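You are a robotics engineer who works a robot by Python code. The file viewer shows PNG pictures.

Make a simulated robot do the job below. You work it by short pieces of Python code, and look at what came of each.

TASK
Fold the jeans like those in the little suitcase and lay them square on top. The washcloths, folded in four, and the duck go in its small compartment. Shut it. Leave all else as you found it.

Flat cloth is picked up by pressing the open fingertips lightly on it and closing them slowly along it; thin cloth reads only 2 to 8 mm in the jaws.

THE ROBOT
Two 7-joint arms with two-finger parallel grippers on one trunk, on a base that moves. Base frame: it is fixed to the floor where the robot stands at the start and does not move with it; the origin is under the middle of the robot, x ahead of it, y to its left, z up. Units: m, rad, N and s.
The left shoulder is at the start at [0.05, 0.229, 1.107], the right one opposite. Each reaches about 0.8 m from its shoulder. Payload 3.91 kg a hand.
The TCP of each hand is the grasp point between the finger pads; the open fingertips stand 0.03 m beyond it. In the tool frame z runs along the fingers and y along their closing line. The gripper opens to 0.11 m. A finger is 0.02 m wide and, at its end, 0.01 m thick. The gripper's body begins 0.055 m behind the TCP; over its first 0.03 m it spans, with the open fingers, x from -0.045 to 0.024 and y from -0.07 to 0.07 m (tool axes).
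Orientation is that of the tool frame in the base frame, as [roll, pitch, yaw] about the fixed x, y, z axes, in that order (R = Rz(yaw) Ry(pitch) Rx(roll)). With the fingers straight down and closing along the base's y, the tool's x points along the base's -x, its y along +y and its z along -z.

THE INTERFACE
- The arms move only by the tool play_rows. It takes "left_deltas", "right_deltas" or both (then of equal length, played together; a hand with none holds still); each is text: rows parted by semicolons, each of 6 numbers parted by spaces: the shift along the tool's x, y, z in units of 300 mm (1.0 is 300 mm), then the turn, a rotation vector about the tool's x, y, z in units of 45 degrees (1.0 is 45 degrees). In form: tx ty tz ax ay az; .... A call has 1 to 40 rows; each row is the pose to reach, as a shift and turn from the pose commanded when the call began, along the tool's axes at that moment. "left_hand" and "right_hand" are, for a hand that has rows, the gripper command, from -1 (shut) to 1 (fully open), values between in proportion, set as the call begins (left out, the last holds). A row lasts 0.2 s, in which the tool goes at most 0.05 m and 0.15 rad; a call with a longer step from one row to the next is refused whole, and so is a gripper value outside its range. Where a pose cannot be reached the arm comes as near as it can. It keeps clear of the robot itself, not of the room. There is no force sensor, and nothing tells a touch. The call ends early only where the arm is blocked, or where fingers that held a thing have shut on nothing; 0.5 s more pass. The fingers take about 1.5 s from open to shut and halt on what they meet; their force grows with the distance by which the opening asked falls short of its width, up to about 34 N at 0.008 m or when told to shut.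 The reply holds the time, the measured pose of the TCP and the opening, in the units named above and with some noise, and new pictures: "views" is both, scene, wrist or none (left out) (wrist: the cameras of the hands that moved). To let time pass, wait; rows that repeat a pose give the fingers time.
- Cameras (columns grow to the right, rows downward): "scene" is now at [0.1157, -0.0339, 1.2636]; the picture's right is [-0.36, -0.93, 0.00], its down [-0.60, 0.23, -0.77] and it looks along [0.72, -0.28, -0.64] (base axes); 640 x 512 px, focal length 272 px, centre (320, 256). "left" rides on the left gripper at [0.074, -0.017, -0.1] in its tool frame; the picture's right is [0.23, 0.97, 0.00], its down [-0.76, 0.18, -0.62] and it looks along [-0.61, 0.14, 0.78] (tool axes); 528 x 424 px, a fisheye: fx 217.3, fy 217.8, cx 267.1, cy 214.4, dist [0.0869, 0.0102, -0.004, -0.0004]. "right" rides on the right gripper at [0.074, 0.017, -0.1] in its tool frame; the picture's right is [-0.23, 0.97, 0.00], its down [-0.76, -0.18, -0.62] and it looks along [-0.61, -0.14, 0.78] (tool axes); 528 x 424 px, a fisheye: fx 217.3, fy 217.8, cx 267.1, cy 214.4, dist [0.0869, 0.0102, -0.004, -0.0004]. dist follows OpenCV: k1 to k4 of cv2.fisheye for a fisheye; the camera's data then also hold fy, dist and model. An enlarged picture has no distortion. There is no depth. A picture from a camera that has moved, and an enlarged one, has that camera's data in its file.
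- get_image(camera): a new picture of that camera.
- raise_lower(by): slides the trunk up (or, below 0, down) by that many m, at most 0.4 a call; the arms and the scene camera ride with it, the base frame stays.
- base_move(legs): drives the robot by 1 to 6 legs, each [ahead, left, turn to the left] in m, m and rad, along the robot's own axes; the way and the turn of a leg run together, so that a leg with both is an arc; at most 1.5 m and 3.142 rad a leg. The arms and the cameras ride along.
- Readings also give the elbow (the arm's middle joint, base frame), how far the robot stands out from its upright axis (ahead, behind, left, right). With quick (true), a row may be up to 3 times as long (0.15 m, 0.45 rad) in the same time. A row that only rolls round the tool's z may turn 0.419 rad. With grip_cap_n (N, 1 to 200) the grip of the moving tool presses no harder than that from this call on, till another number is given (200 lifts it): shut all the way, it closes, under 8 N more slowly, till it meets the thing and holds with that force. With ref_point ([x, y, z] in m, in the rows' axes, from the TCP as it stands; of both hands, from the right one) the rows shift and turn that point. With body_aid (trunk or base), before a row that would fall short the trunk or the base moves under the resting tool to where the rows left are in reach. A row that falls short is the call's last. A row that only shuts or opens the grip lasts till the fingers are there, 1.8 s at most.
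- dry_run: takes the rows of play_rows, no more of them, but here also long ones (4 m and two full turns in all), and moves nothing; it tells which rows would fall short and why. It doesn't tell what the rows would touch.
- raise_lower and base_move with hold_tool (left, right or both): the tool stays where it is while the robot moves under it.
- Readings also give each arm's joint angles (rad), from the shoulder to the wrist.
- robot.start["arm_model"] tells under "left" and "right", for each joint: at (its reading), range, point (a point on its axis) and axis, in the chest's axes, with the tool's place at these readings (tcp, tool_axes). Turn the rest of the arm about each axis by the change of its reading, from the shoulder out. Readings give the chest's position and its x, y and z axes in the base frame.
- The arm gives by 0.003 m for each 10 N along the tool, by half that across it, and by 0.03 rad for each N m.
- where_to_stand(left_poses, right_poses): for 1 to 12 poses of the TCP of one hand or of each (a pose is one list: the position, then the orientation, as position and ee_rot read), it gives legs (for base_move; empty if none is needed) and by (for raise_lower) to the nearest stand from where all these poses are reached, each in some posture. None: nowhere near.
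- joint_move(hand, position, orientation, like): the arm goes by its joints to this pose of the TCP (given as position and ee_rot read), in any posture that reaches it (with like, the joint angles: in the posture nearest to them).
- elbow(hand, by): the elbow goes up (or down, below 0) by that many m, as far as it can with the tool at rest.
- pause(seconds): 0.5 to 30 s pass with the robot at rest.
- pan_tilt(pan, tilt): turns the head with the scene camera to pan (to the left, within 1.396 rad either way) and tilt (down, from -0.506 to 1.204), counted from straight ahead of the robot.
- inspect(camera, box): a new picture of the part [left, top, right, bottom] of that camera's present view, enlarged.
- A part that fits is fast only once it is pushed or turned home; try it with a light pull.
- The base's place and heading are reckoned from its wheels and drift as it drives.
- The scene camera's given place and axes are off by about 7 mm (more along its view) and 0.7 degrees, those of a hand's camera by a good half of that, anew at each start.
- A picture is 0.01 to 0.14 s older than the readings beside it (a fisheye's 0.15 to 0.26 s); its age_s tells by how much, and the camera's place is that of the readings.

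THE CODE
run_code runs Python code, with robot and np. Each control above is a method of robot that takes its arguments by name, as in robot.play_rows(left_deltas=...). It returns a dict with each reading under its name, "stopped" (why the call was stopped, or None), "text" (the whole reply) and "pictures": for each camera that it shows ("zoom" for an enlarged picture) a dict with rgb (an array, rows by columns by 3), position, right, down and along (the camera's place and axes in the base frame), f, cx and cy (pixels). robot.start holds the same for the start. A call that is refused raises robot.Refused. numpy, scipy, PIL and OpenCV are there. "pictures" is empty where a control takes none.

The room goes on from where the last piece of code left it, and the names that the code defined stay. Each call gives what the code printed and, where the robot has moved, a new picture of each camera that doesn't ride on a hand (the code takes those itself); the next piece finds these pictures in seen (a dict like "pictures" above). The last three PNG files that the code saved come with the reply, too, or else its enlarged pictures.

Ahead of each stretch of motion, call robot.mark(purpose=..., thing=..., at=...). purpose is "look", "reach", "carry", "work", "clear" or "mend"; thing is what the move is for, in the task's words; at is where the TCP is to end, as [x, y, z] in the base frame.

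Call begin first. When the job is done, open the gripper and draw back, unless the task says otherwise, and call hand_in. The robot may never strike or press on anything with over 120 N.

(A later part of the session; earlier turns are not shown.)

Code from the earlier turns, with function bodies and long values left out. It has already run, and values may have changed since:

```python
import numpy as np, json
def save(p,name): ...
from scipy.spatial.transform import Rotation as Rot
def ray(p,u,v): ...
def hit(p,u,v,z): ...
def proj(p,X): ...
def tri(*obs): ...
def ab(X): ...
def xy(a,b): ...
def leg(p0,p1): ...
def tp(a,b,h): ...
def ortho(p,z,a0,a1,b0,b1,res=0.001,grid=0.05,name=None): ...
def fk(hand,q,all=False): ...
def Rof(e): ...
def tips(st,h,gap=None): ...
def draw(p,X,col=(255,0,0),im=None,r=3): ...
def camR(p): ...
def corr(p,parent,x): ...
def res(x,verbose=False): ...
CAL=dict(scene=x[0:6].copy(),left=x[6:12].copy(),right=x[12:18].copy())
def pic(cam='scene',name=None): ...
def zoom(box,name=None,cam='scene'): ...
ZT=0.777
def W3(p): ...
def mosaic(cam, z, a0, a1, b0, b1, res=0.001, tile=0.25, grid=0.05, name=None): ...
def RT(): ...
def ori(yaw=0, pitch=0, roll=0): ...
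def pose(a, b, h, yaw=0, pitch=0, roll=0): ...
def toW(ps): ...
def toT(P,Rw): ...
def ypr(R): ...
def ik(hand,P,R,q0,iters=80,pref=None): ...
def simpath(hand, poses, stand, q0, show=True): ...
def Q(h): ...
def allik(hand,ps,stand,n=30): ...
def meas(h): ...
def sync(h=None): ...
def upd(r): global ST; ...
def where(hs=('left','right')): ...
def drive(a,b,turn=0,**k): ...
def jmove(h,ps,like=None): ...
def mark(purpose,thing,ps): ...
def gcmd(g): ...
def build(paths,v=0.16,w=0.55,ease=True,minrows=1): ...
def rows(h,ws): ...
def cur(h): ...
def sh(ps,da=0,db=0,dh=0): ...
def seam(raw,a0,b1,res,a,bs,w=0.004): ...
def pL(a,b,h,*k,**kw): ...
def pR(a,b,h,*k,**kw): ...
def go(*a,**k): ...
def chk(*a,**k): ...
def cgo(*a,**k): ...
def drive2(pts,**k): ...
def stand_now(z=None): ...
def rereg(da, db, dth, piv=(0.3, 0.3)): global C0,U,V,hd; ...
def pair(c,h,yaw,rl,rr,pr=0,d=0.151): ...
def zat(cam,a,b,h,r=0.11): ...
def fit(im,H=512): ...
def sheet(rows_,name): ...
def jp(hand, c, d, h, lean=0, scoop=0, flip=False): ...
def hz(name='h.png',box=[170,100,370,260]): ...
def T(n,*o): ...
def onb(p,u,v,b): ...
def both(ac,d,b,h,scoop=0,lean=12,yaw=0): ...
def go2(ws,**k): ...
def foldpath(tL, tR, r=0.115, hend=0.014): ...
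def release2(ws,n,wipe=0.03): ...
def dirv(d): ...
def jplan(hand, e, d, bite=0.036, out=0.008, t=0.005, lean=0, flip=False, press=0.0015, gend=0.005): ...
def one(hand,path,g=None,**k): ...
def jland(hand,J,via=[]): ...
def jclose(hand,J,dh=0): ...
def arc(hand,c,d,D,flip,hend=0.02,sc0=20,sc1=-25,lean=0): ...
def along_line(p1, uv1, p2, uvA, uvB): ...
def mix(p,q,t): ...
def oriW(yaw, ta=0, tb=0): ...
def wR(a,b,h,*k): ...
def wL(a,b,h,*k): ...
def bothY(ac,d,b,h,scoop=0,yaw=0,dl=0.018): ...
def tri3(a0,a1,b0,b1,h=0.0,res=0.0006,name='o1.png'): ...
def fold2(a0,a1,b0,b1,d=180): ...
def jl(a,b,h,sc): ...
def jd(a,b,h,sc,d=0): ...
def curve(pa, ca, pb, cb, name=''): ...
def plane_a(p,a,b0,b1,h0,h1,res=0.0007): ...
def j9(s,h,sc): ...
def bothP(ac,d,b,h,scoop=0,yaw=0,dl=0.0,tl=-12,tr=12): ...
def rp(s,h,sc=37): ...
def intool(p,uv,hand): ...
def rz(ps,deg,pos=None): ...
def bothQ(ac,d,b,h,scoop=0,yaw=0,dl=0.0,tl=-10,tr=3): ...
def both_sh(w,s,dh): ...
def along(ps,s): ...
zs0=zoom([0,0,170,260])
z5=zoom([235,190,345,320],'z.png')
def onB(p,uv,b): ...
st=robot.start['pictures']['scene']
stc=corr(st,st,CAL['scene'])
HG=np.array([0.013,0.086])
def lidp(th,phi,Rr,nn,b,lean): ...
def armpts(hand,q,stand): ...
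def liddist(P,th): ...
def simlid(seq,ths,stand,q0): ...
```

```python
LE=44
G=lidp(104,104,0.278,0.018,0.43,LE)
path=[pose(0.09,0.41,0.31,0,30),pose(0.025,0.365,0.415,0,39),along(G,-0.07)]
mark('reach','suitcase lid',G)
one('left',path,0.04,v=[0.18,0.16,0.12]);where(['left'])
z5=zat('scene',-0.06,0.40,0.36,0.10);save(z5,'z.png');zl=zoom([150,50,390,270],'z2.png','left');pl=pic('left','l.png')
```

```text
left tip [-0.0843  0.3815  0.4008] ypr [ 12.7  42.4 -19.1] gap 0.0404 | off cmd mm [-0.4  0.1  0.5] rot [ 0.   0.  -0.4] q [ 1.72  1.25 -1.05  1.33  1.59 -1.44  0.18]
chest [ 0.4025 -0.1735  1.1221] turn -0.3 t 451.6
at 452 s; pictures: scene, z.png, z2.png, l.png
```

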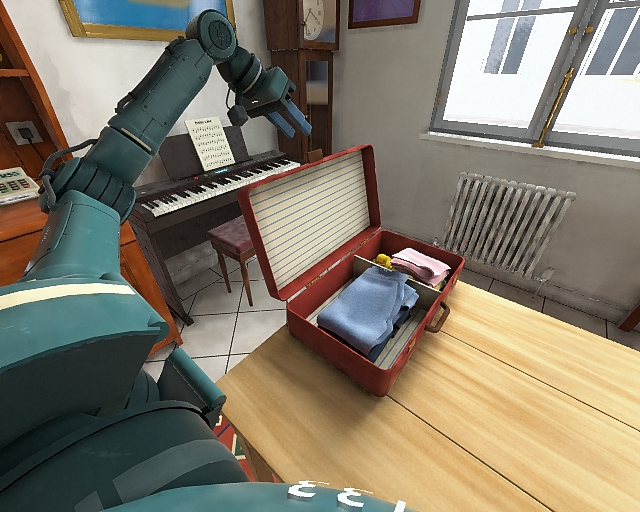

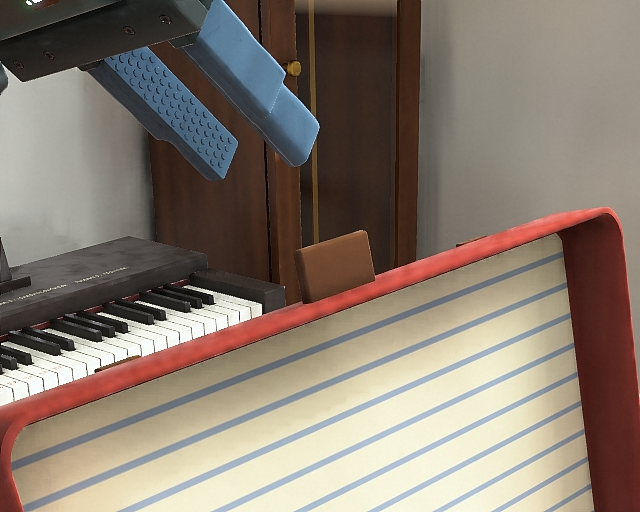

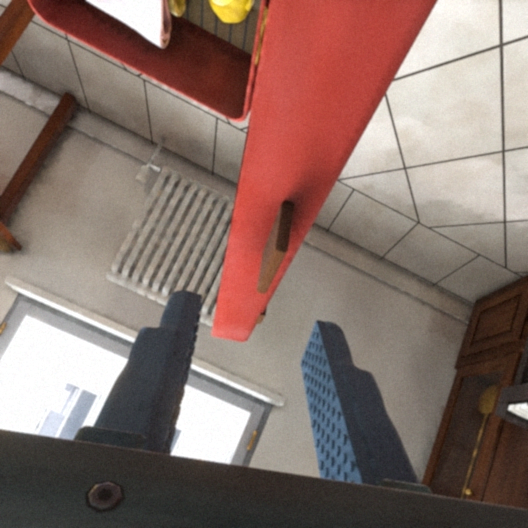

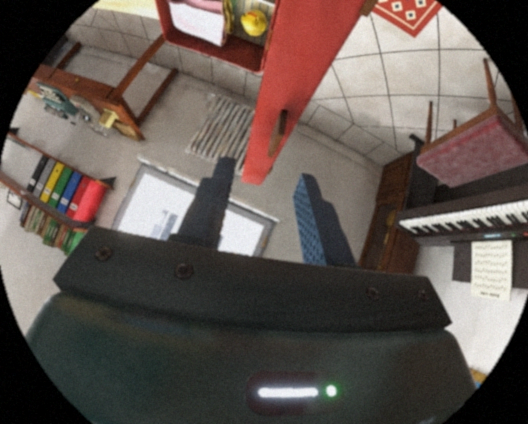

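```python
def lidc(X,th=104):
    t=np.radians(th);v=np.array([X[0],X[2]])-HG;return np.round([v@[np.cos(t),np.sin(t)],v@[-np.sin(t),np.cos(t)],X[1]],4)
zt=zoom([250,90,310,170],'z2.png','left');zu=zoom([295,135,335,175],'z.png')
print(lidc(T('tab near top',(z5,297,250),(zl,282,251))),lidc(T('tab far top',(z5,364,231),(zl,262,291))),lidc(T('tab near root',(z5,305,303),(zl,288,203))))
print(lidc(T('lid far corner',(z5,612,208),(zl,214,337))))
for uv in ((0,410),(150,358),(450,250),(560,213)):
    print(lidc(along_line(z5,uv,zl,(270,0),(226,265))))
print(lidc(along_line(z5,(130,358),pl,(345,40),(300,115))))
```

```text
tab near top [-0.0814  0.4009  0.3572] [0.0013, 0.0013]
tab far top [-0.0808  0.4496  0.3566] [0.0015, 0.0015]
tab near root [-0.0753  0.3992  0.3351] [0.0005, 0.0005]
[0.286  0.026  0.4009] [0.2853 0.0256 0.4496] [0.2631 0.0254 0.3992]
lid far corner [-0.0547  0.6455  0.3393] [0.0001, 0.0001]
[0.2621 0.0044 0.6455]
[0.2659 0.0021 0.2053]
[0.2662 0.0025 0.2808]
[0.2687 0.0037 0.4876]
[0.2686 0.0043 0.5908]
[0.2627 0.0403 0.3013]
at 452 s; pictures: z2.png, z.png
```

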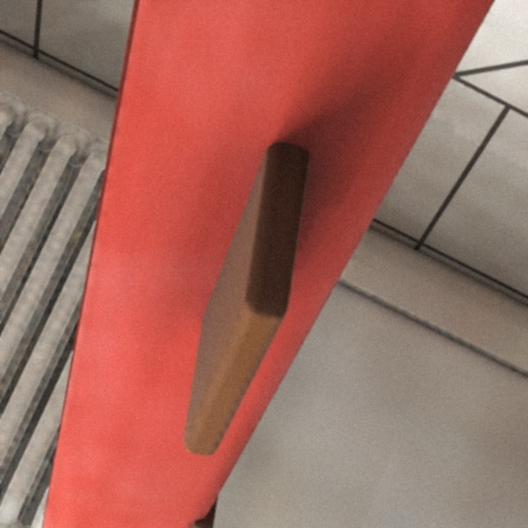

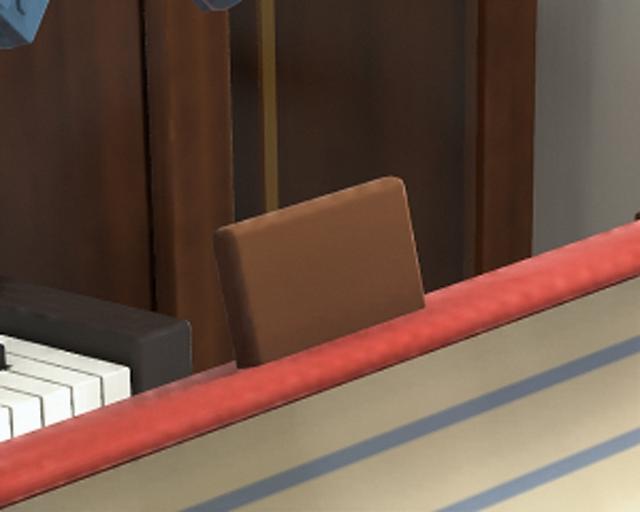

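```python
def tabp(th,dl,Rr=0.2765): return lidp(th,th+dl,Rr,0.0255,0.432,LE)
for dend in (6,14):
    ths=[104,90,75,60,45,30,15,6,0];seq=[tabp(t,dend*(104-t)/104) for t in ths];simlid(seq,ths,stand_now(),Q('left'))
```

```text
104 [-0.079  0.432  0.348] err 0.0000 [ 1.62  1.18 -1.09  1.24  1.57 -1.29  0.15] elb [-0.11  0.01  0.36] wr [-0.12  0.28  0.5 ] clear 0.113
90 [-0.012  0.432  0.363] err 0.0000 [ 1.7   1.11 -1.17  1.48  1.32 -1.36  0.35] elb [-0.1   0.03  0.37] wr [-0.01  0.28  0.52] clear 0.108
75 [0.06  0.432 0.36 ] err 0.0000 [ 1.75  0.97 -1.28  1.65  1.09 -1.5   0.52] elb [-0.07  0.06  0.39] wr [0.1  0.28 0.51] clear 0.104
60 [0.129 0.432 0.338] err 0.0000 [ 1.77  0.78 -1.41  1.74  0.89 -1.65  0.64] elb [-0.03  0.11  0.39] wr [0.2  0.28 0.48] clear 0.103
45 [0.19  0.432 0.3  ] err 0.0000 [ 1.75  0.56 -1.58  1.73  0.74 -1.78  0.72] elb [0.03 0.15 0.39] wr [0.3  0.28 0.42] clear 0.104
30 [0.24  0.432 0.246] err 0.0001 [ 1.71  0.33 -1.78  1.63  0.63 -1.87  0.78] elb [0.09 0.17 0.38] wr [0.37 0.28 0.34] clear 0.105
15 [0.273 0.432 0.182] err 0.0001 [ 1.64  0.1  -2.01  1.44  0.59 -1.9   0.81] elb [0.16 0.19 0.36] wr [0.42 0.28 0.24] clear 0.107
6 [0.285 0.432 0.14 ] err 0.0001 [ 1.55 -0.03 -2.15  1.29  0.57 -1.9   0.81] elb [0.2  0.19 0.33] wr [0.44 0.28 0.17] clear 0.106
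0 [0.29  0.432 0.111] err 0.0000 [ 1.48 -0.11 -2.25  1.16  0.56 -1.89  0.79] elb [0.22 0.18 0.3 ] wr [0.45 0.28 0.13] clear 0.105
104 [-0.079  0.432  0.348] err 0.0000 [ 1.62  1.18 -1.09  1.24  1.57 -1.29  0.15] elb [-0.11  0.01  0.36] wr [-0.12  0.28  0.5 ] clear 0.113
90 [-0.012  0.432  0.363] err 0.0000 [ 1.7   1.11 -1.17  1.48  1.34 -1.36  0.35] elb [-0.1   0.03  0.37] wr [-0.02  0.28  0.52] clear 0.108
75 [0.06  0.432 0.36 ] err 0.0000 [ 1.75  0.98 -1.26  1.65  1.12 -1.48  0.53] elb [-0.07  0.06  0.38] wr [0.09 0.28 0.52] clear 0.105
60 [0.129 0.432 0.338] err 0.0000 [ 1.77  0.8  -1.39  1.74  0.93 -1.62  0.66] elb [-0.03  0.1   0.39] wr [0.19 0.28 0.48] clear 0.106
45 [0.19  0.432 0.3  ] err 0.0000 [ 1.75  0.59 -1.54  1.74  0.77 -1.75  0.75] elb [0.02 0.14 0.39] wr [0.29 0.28 0.43] clear 0.108
30 [0.24  0.432 0.246] err 0.0000 [ 1.7   0.37 -1.73  1.65  0.65 -1.84  0.81] elb [0.08 0.17 0.38] wr [0.36 0.28 0.35] clear 0.109
15 [0.273 0.432 0.182] err 0.0001 [ 1.62  0.15 -1.93  1.48  0.58 -1.88  0.85] elb [0.15 0.19 0.35] wr [0.41 0.28 0.25] clear 0.110
6 [0.285 0.432 0.14 ] err 0.0000 [ 1.55  0.03 -2.06  1.34  0.56 -1.88  0.85] elb [0.18 0.19 0.33] wr [0.43 0.28 0.19] clear 0.110
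0 [0.29  0.432 0.111] err 0.0000 [ 1.49 -0.05 -2.14  1.23  0.54 -1.87  0.84] elb [0.21 0.18 0.31] wr [0.44 0.28 0.15] clear 0.110
at 452 s; pictures: none, as the robot has not moved
```

```python
G=tabp(104,0)
one('left',[along(G,-0.03),G],0.028,v=[0.09,0.06])
one('left',[G],0.013,v=0.05,hold=1);where(['left'])
z5=zat('scene',-0.07,0.42,0.36,0.06);save(z5,'z.png');zl=zoom([200,90,340,250],'z2.png','left')
```

```text
left tip [-0.0782  0.4321  0.3486] ypr [ 12.8  42.4 -19.1] gap 0.0134 | off cmd mm [0.5 0.1 0.4] rot [ 0.   0.  -0.3] q [ 1.61  1.17 -1.07  1.24  1.56 -1.29  0.14]
chest [ 0.4023 -0.1735  1.1221] turn -0.3 t 453.7
at 454 s; pictures: scene, z.png, z2.png
```

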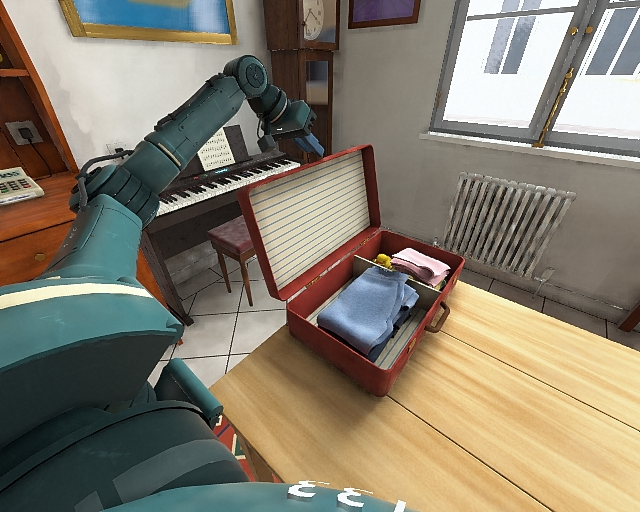

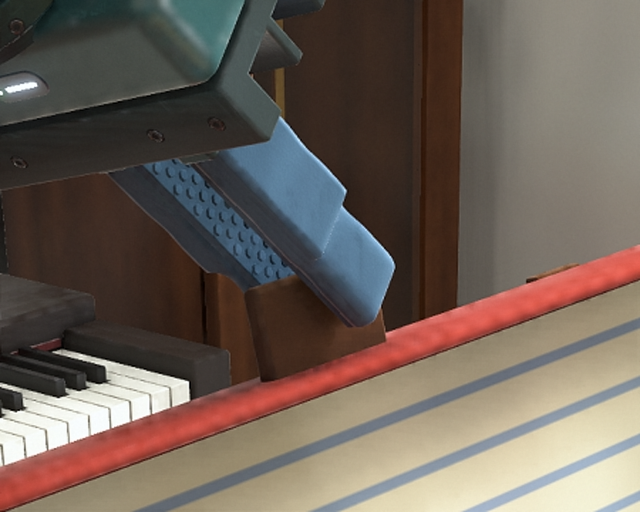

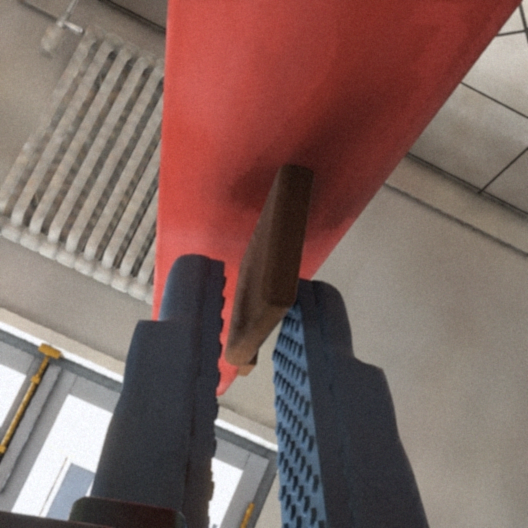

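```python
def tp2(t,Rr=0.2755): return tabp(t,10*(104-t)/104,Rr)
mark('work','suitcase lid',tp2(0))
one('left',[tp2(t) for t in (98,90,80,70,60,50)],v=[0.06,0.1,0.12,0.12,0.12,0.1]);where(['left'])
X=cur('left')[0];z5=zat('scene',X[0],X[1],X[2],0.06);save(z5,'z.png');zl=zoom([200,90,340,250],'z2.png','left')
```

```text
left tip [0.1707 0.4318 0.3142] ypr [-29.3  35.   44.4] gap 0.0136 | off cmd mm [ 0.2 -0.2  0.8] rot [ 0.3  0.1 -0.2] q [ 1.74  0.65 -1.49  1.75  0.78 -1.73  0.71]
chest [ 0.4024 -0.1737  1.1227] turn -0.3 t 456.8
at 457 s; pictures: scene, z.png, z2.png
```

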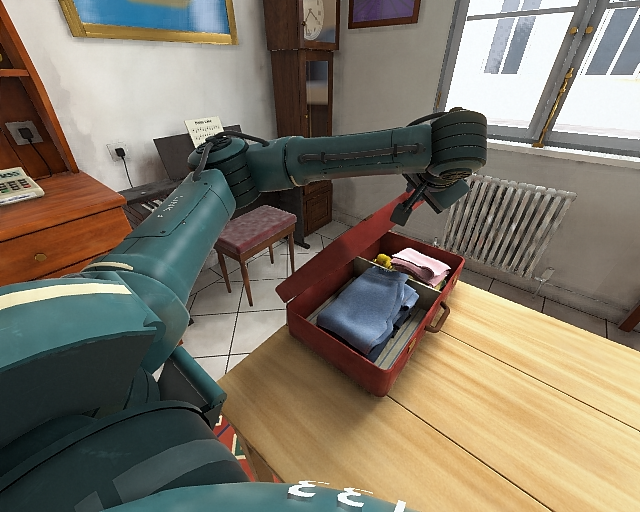

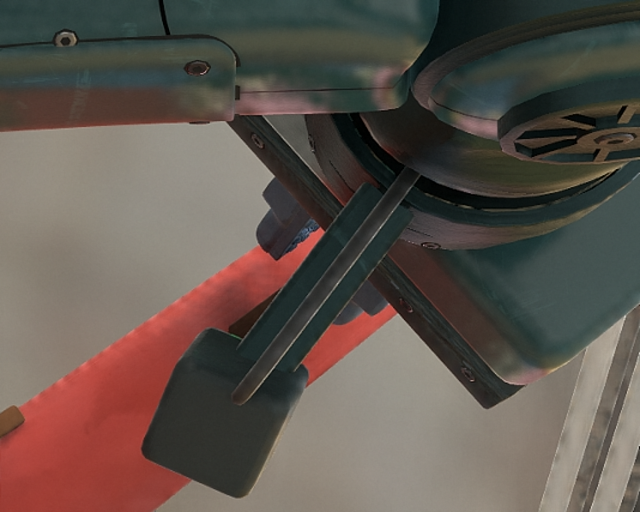

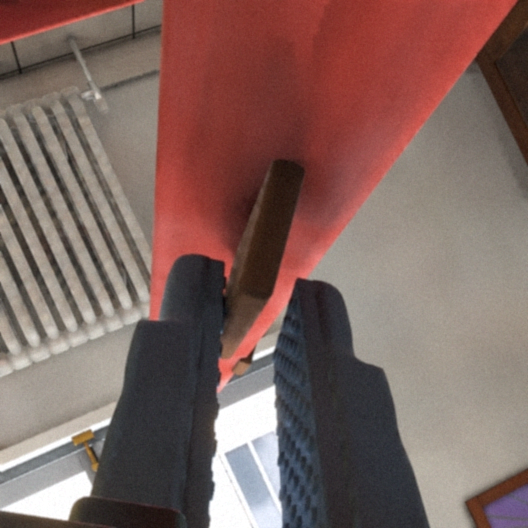

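```python
one('left',[tp2(t,0.275) for t in (40,30,20,12,7)],v=[0.12,0.12,0.12,0.1,0.06]);where(['left'])
z5=zoom([275,215,475,410],'z.png');zl=zoom([200,90,340,250],'z2.png','left');pl=pic('left','l.png')
```

```text
left tip [0.2827 0.4312 0.1442] ypr [-42.9  11.3  78.3] gap 0.0136 | off cmd mm [-0.2 -0.8 -0.6] rot [0.2 0.1 0. ] q [ 1.48  0.06 -1.97  1.34  0.42 -1.94  0.75]
chest [ 0.4024 -0.1736  1.1237] turn -0.3 t 459.2
at 459 s; pictures: scene, z.png, z2.png, l.png
```

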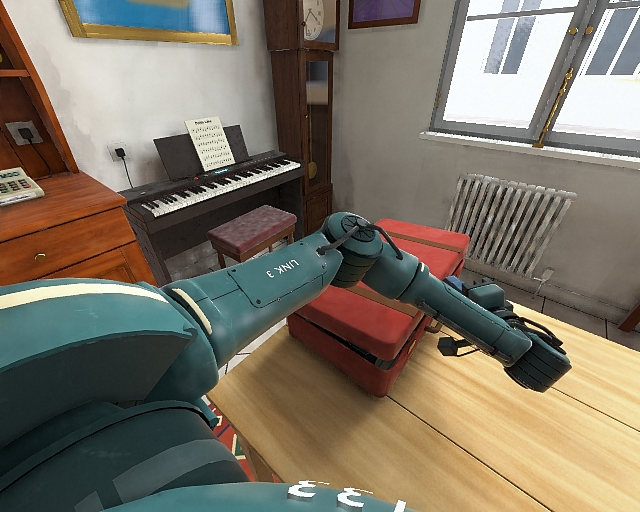

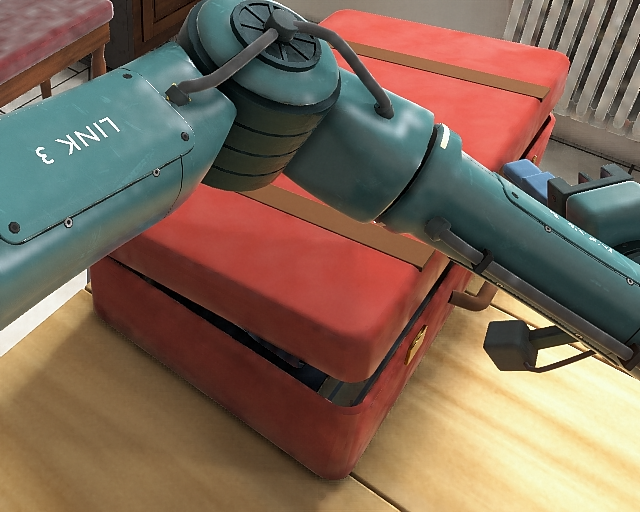

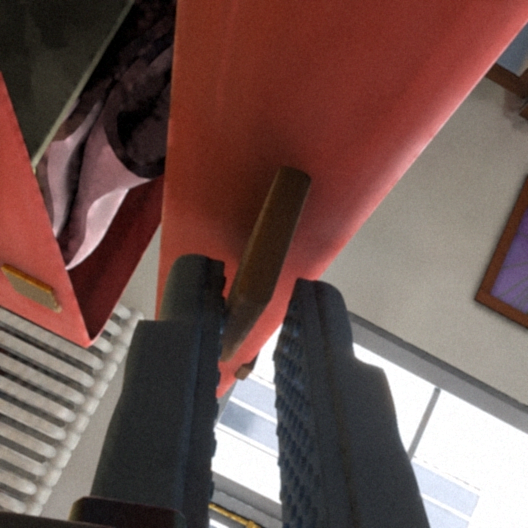

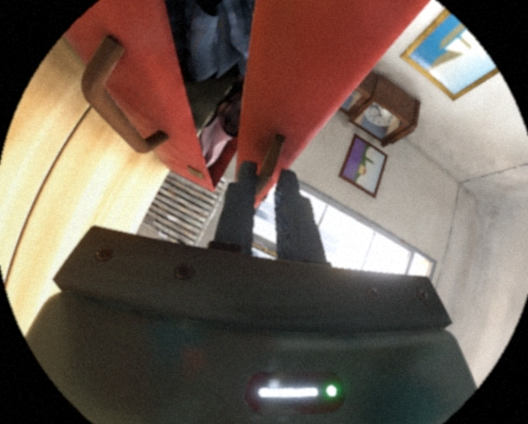

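```python
one('left',[tp2(t,0.275) for t in (3,0,-0.8)],v=[0.05,0.03,0.02]);where(['left'])
z5=zoom([275,215,475,410],'z.png');zl=zoom([170,60,340,250],'z2.png','left');zr=zat('right',0.28,0.40,0.08,0.15);save(zr,'z3.png')
```

```text
left tip [0.2878 0.4316 0.1074] ypr [-43.7   6.4  83.5] gap 0.0134 | off cmd mm [-0.6 -0.4 -0.2] rot [ 0.1  0.2 -0. ] q [ 1.4  -0.04 -2.09  1.18  0.39 -1.92  0.74]
chest [ 0.4023 -0.1735  1.1221] turn -0.3 t 460.7
at 461 s; pictures: scene, z.png, z2.png, z3.png
```

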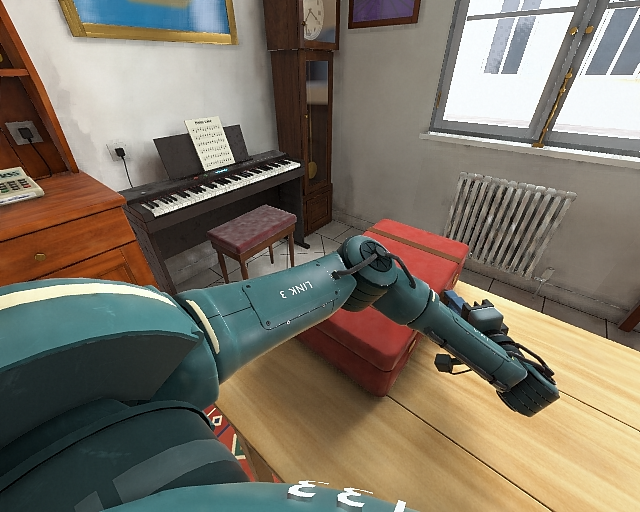

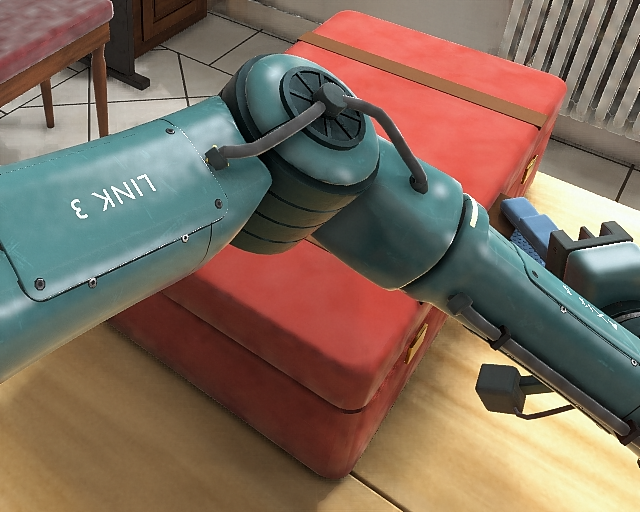

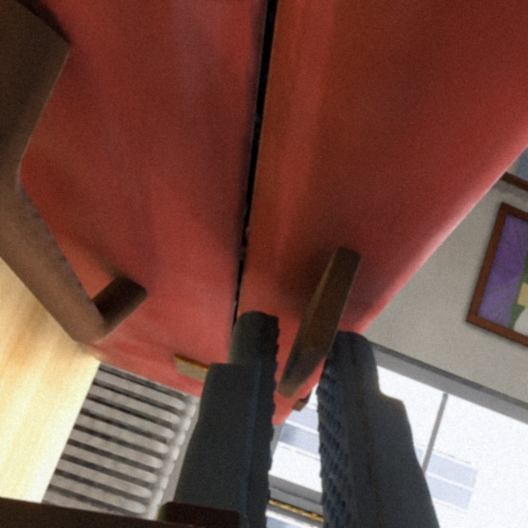

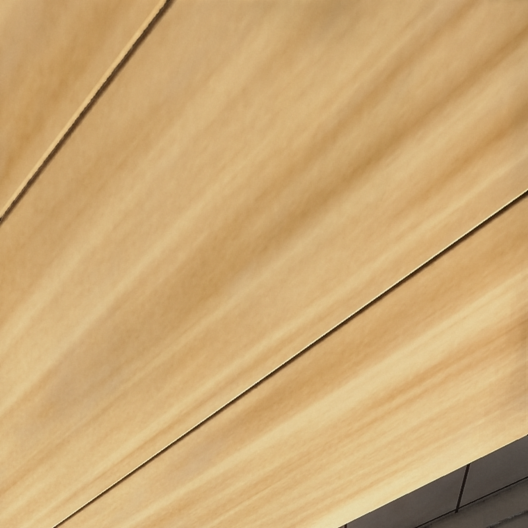

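```python
za=zoom([215,60,275,150],None,'left')
one('left',[tp2(-1.5,0.275)],v=0.015,hold=1);where(['left'])
zb=zoom([215,60,275,150],None,'left');sheet([[za,zb]],'z.png');zl=zoom([170,60,340,250],'z2.png','left')
```

```text
left tip [0.2879 0.4315 0.1069] ypr [-43.7   6.1  84. ] gap 0.0140 | off cmd mm [-0.7 -0.5  2.6] rot [0.2 0.1 0. ] q [ 1.4  -0.04 -2.09  1.17  0.39 -1.92  0.73]
chest [ 0.4024 -0.1739  1.1222] turn -0.3 t 461.4
at 461 s; pictures: scene, z.png, z2.png
```

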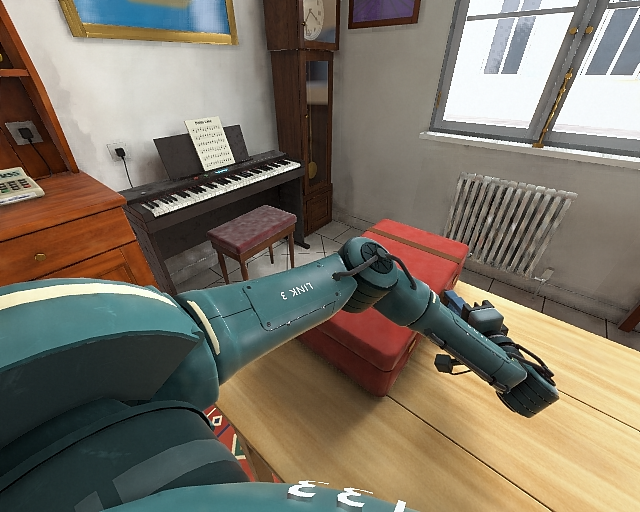

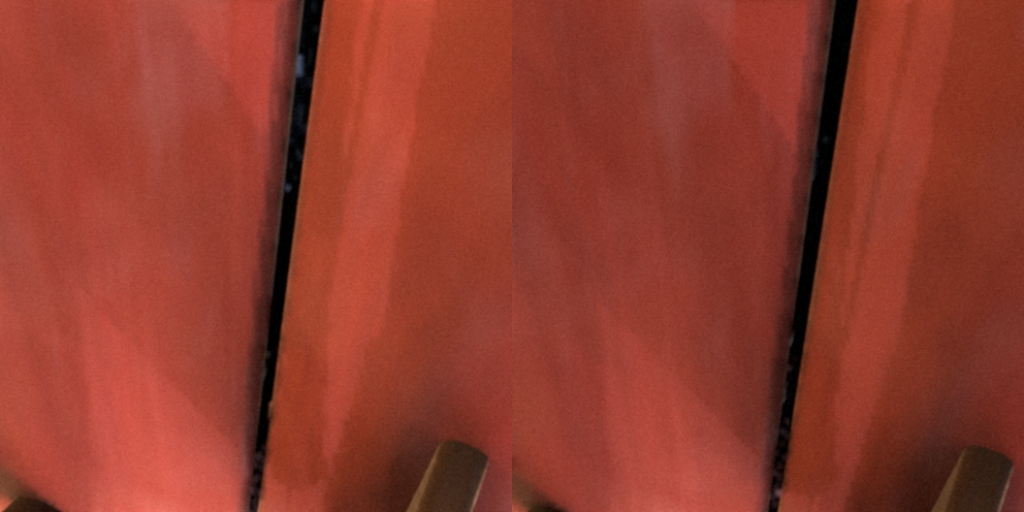

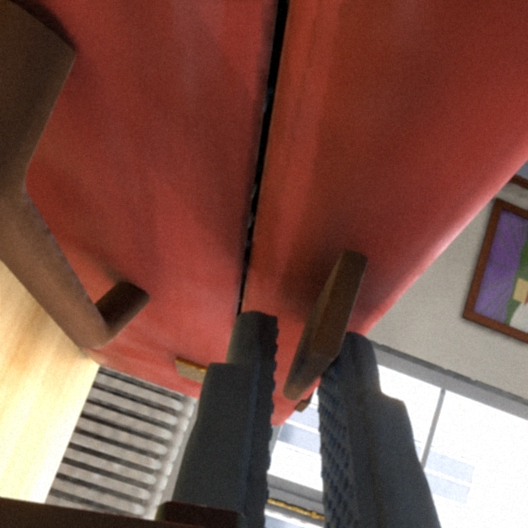

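```python
G=tp2(0,0.275)
E=lidp(0,45,0.38,0.11,0.33,40)
mark('clear','suitcase lid',E)
one('left',[along(G,-0.004)],0.034,v=0.03)
zb2=zoom([215,60,275,150],None,'left')
one('left',[along(G,-0.05),E],0.09,v=[0.08,0.14]);where()
sheet([[za,zb2]],'z2.png');z5=zoom([275,205,485,410],'z.png');pl=pic('left','l.png')
```

```text
left tip [0.3927 0.3283 0.1962] ypr [-31.1  26.8  52.6] gap 0.0902 | off cmd mm [-0.3 -1.7  0.2] rot [-0.2  0.1 -0.4] q [ 1.81 -0.11 -1.9   1.57  1.09 -1.92  1.29]
right tip [0.7335 0.2915 0.1692] ypr [-30.1   0.1   0.1] gap 0.0298 | off cmd mm [-0.1 -0.2  0. ] rot [0. 0. 0.] q [ 1.42  1.05 -1.23  1.71  1.52 -1.78  1.16]
chest [ 0.4023 -0.1738  1.1224] turn -0.3 t 464.3
at 464 s; pictures: scene, z2.png, z.png, l.png
```

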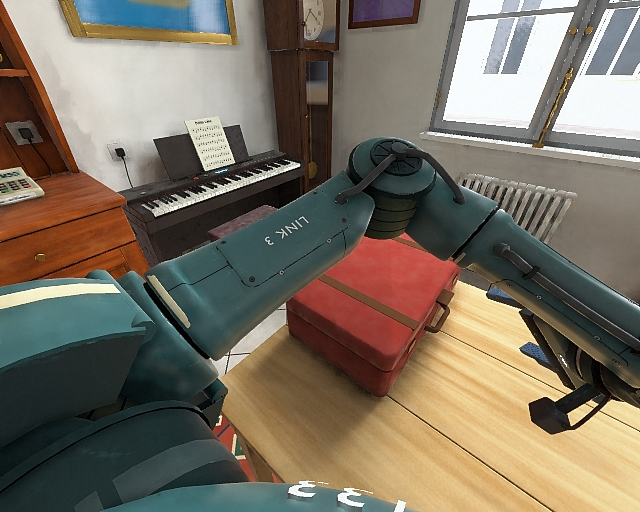

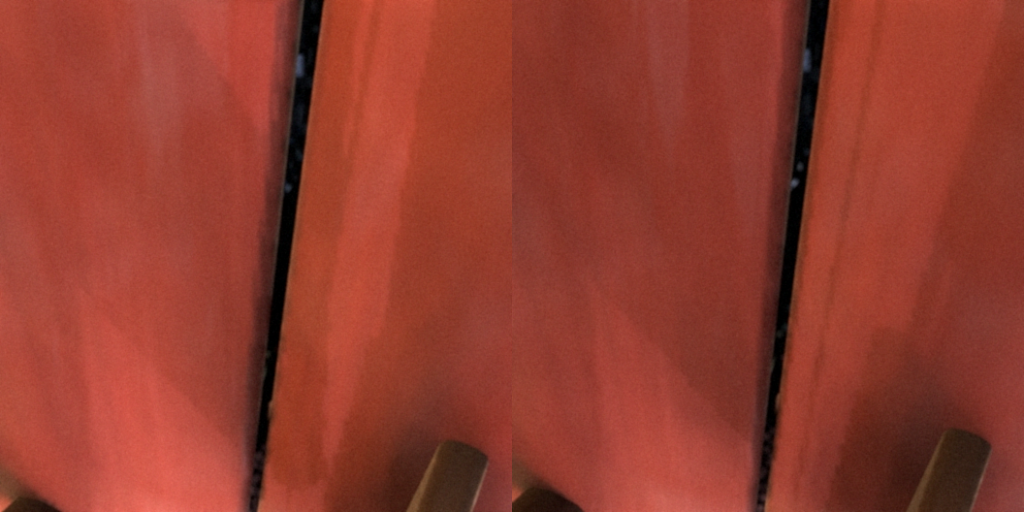

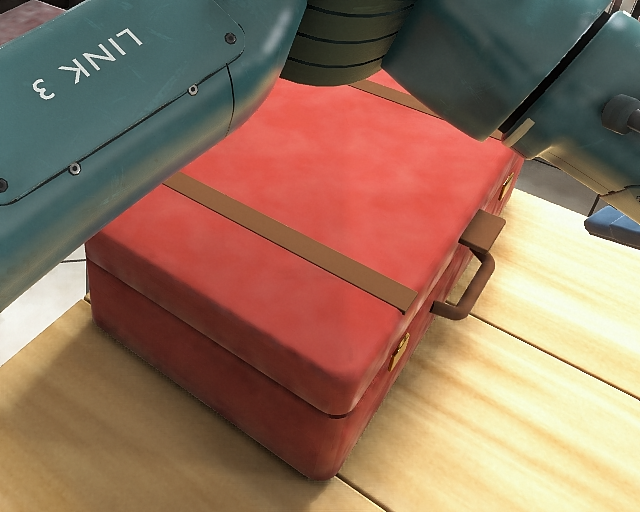

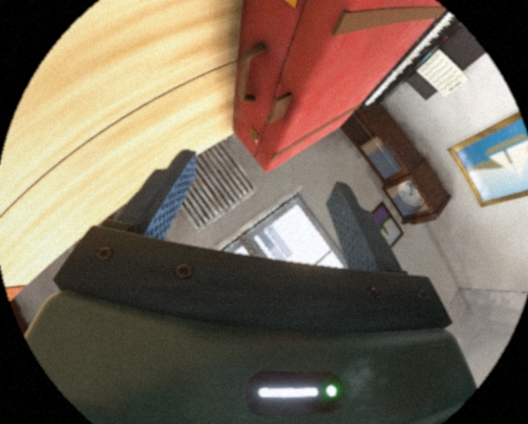

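```python
za=zoom([385,315,445,385],None);zb=zoom([220,0,330,170],None,'left');sheet([[za,zb]],'z.png');pr=pic('right','r.png')
```

```text
at 464 s; pictures: z.png, r.png
```

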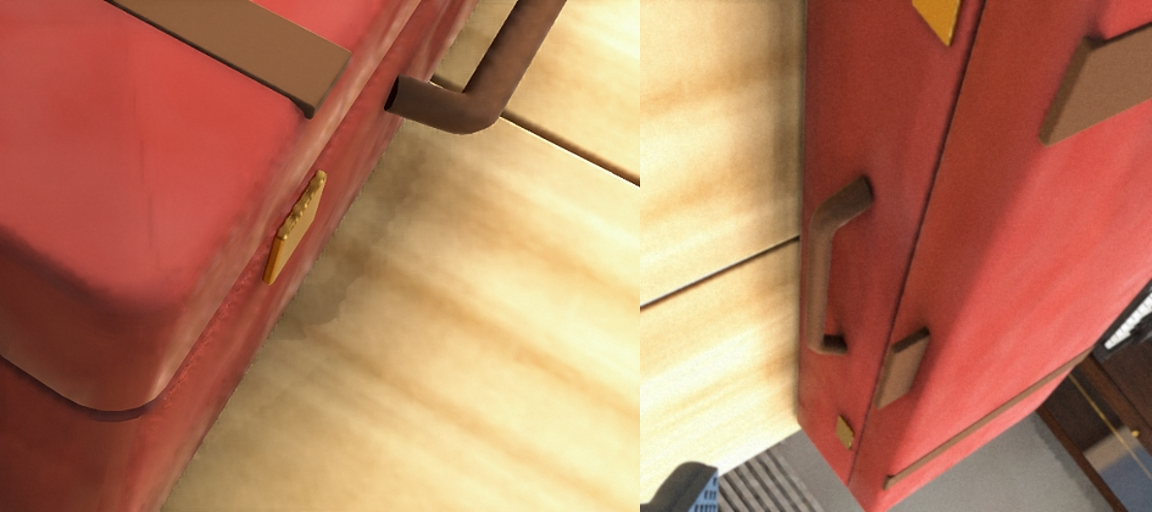

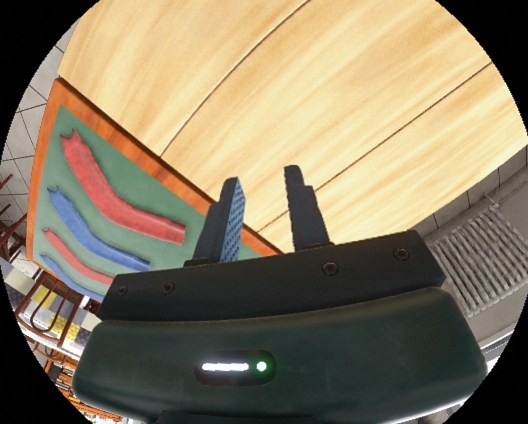

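Request:
hand_in()

```text
Handed in.
```

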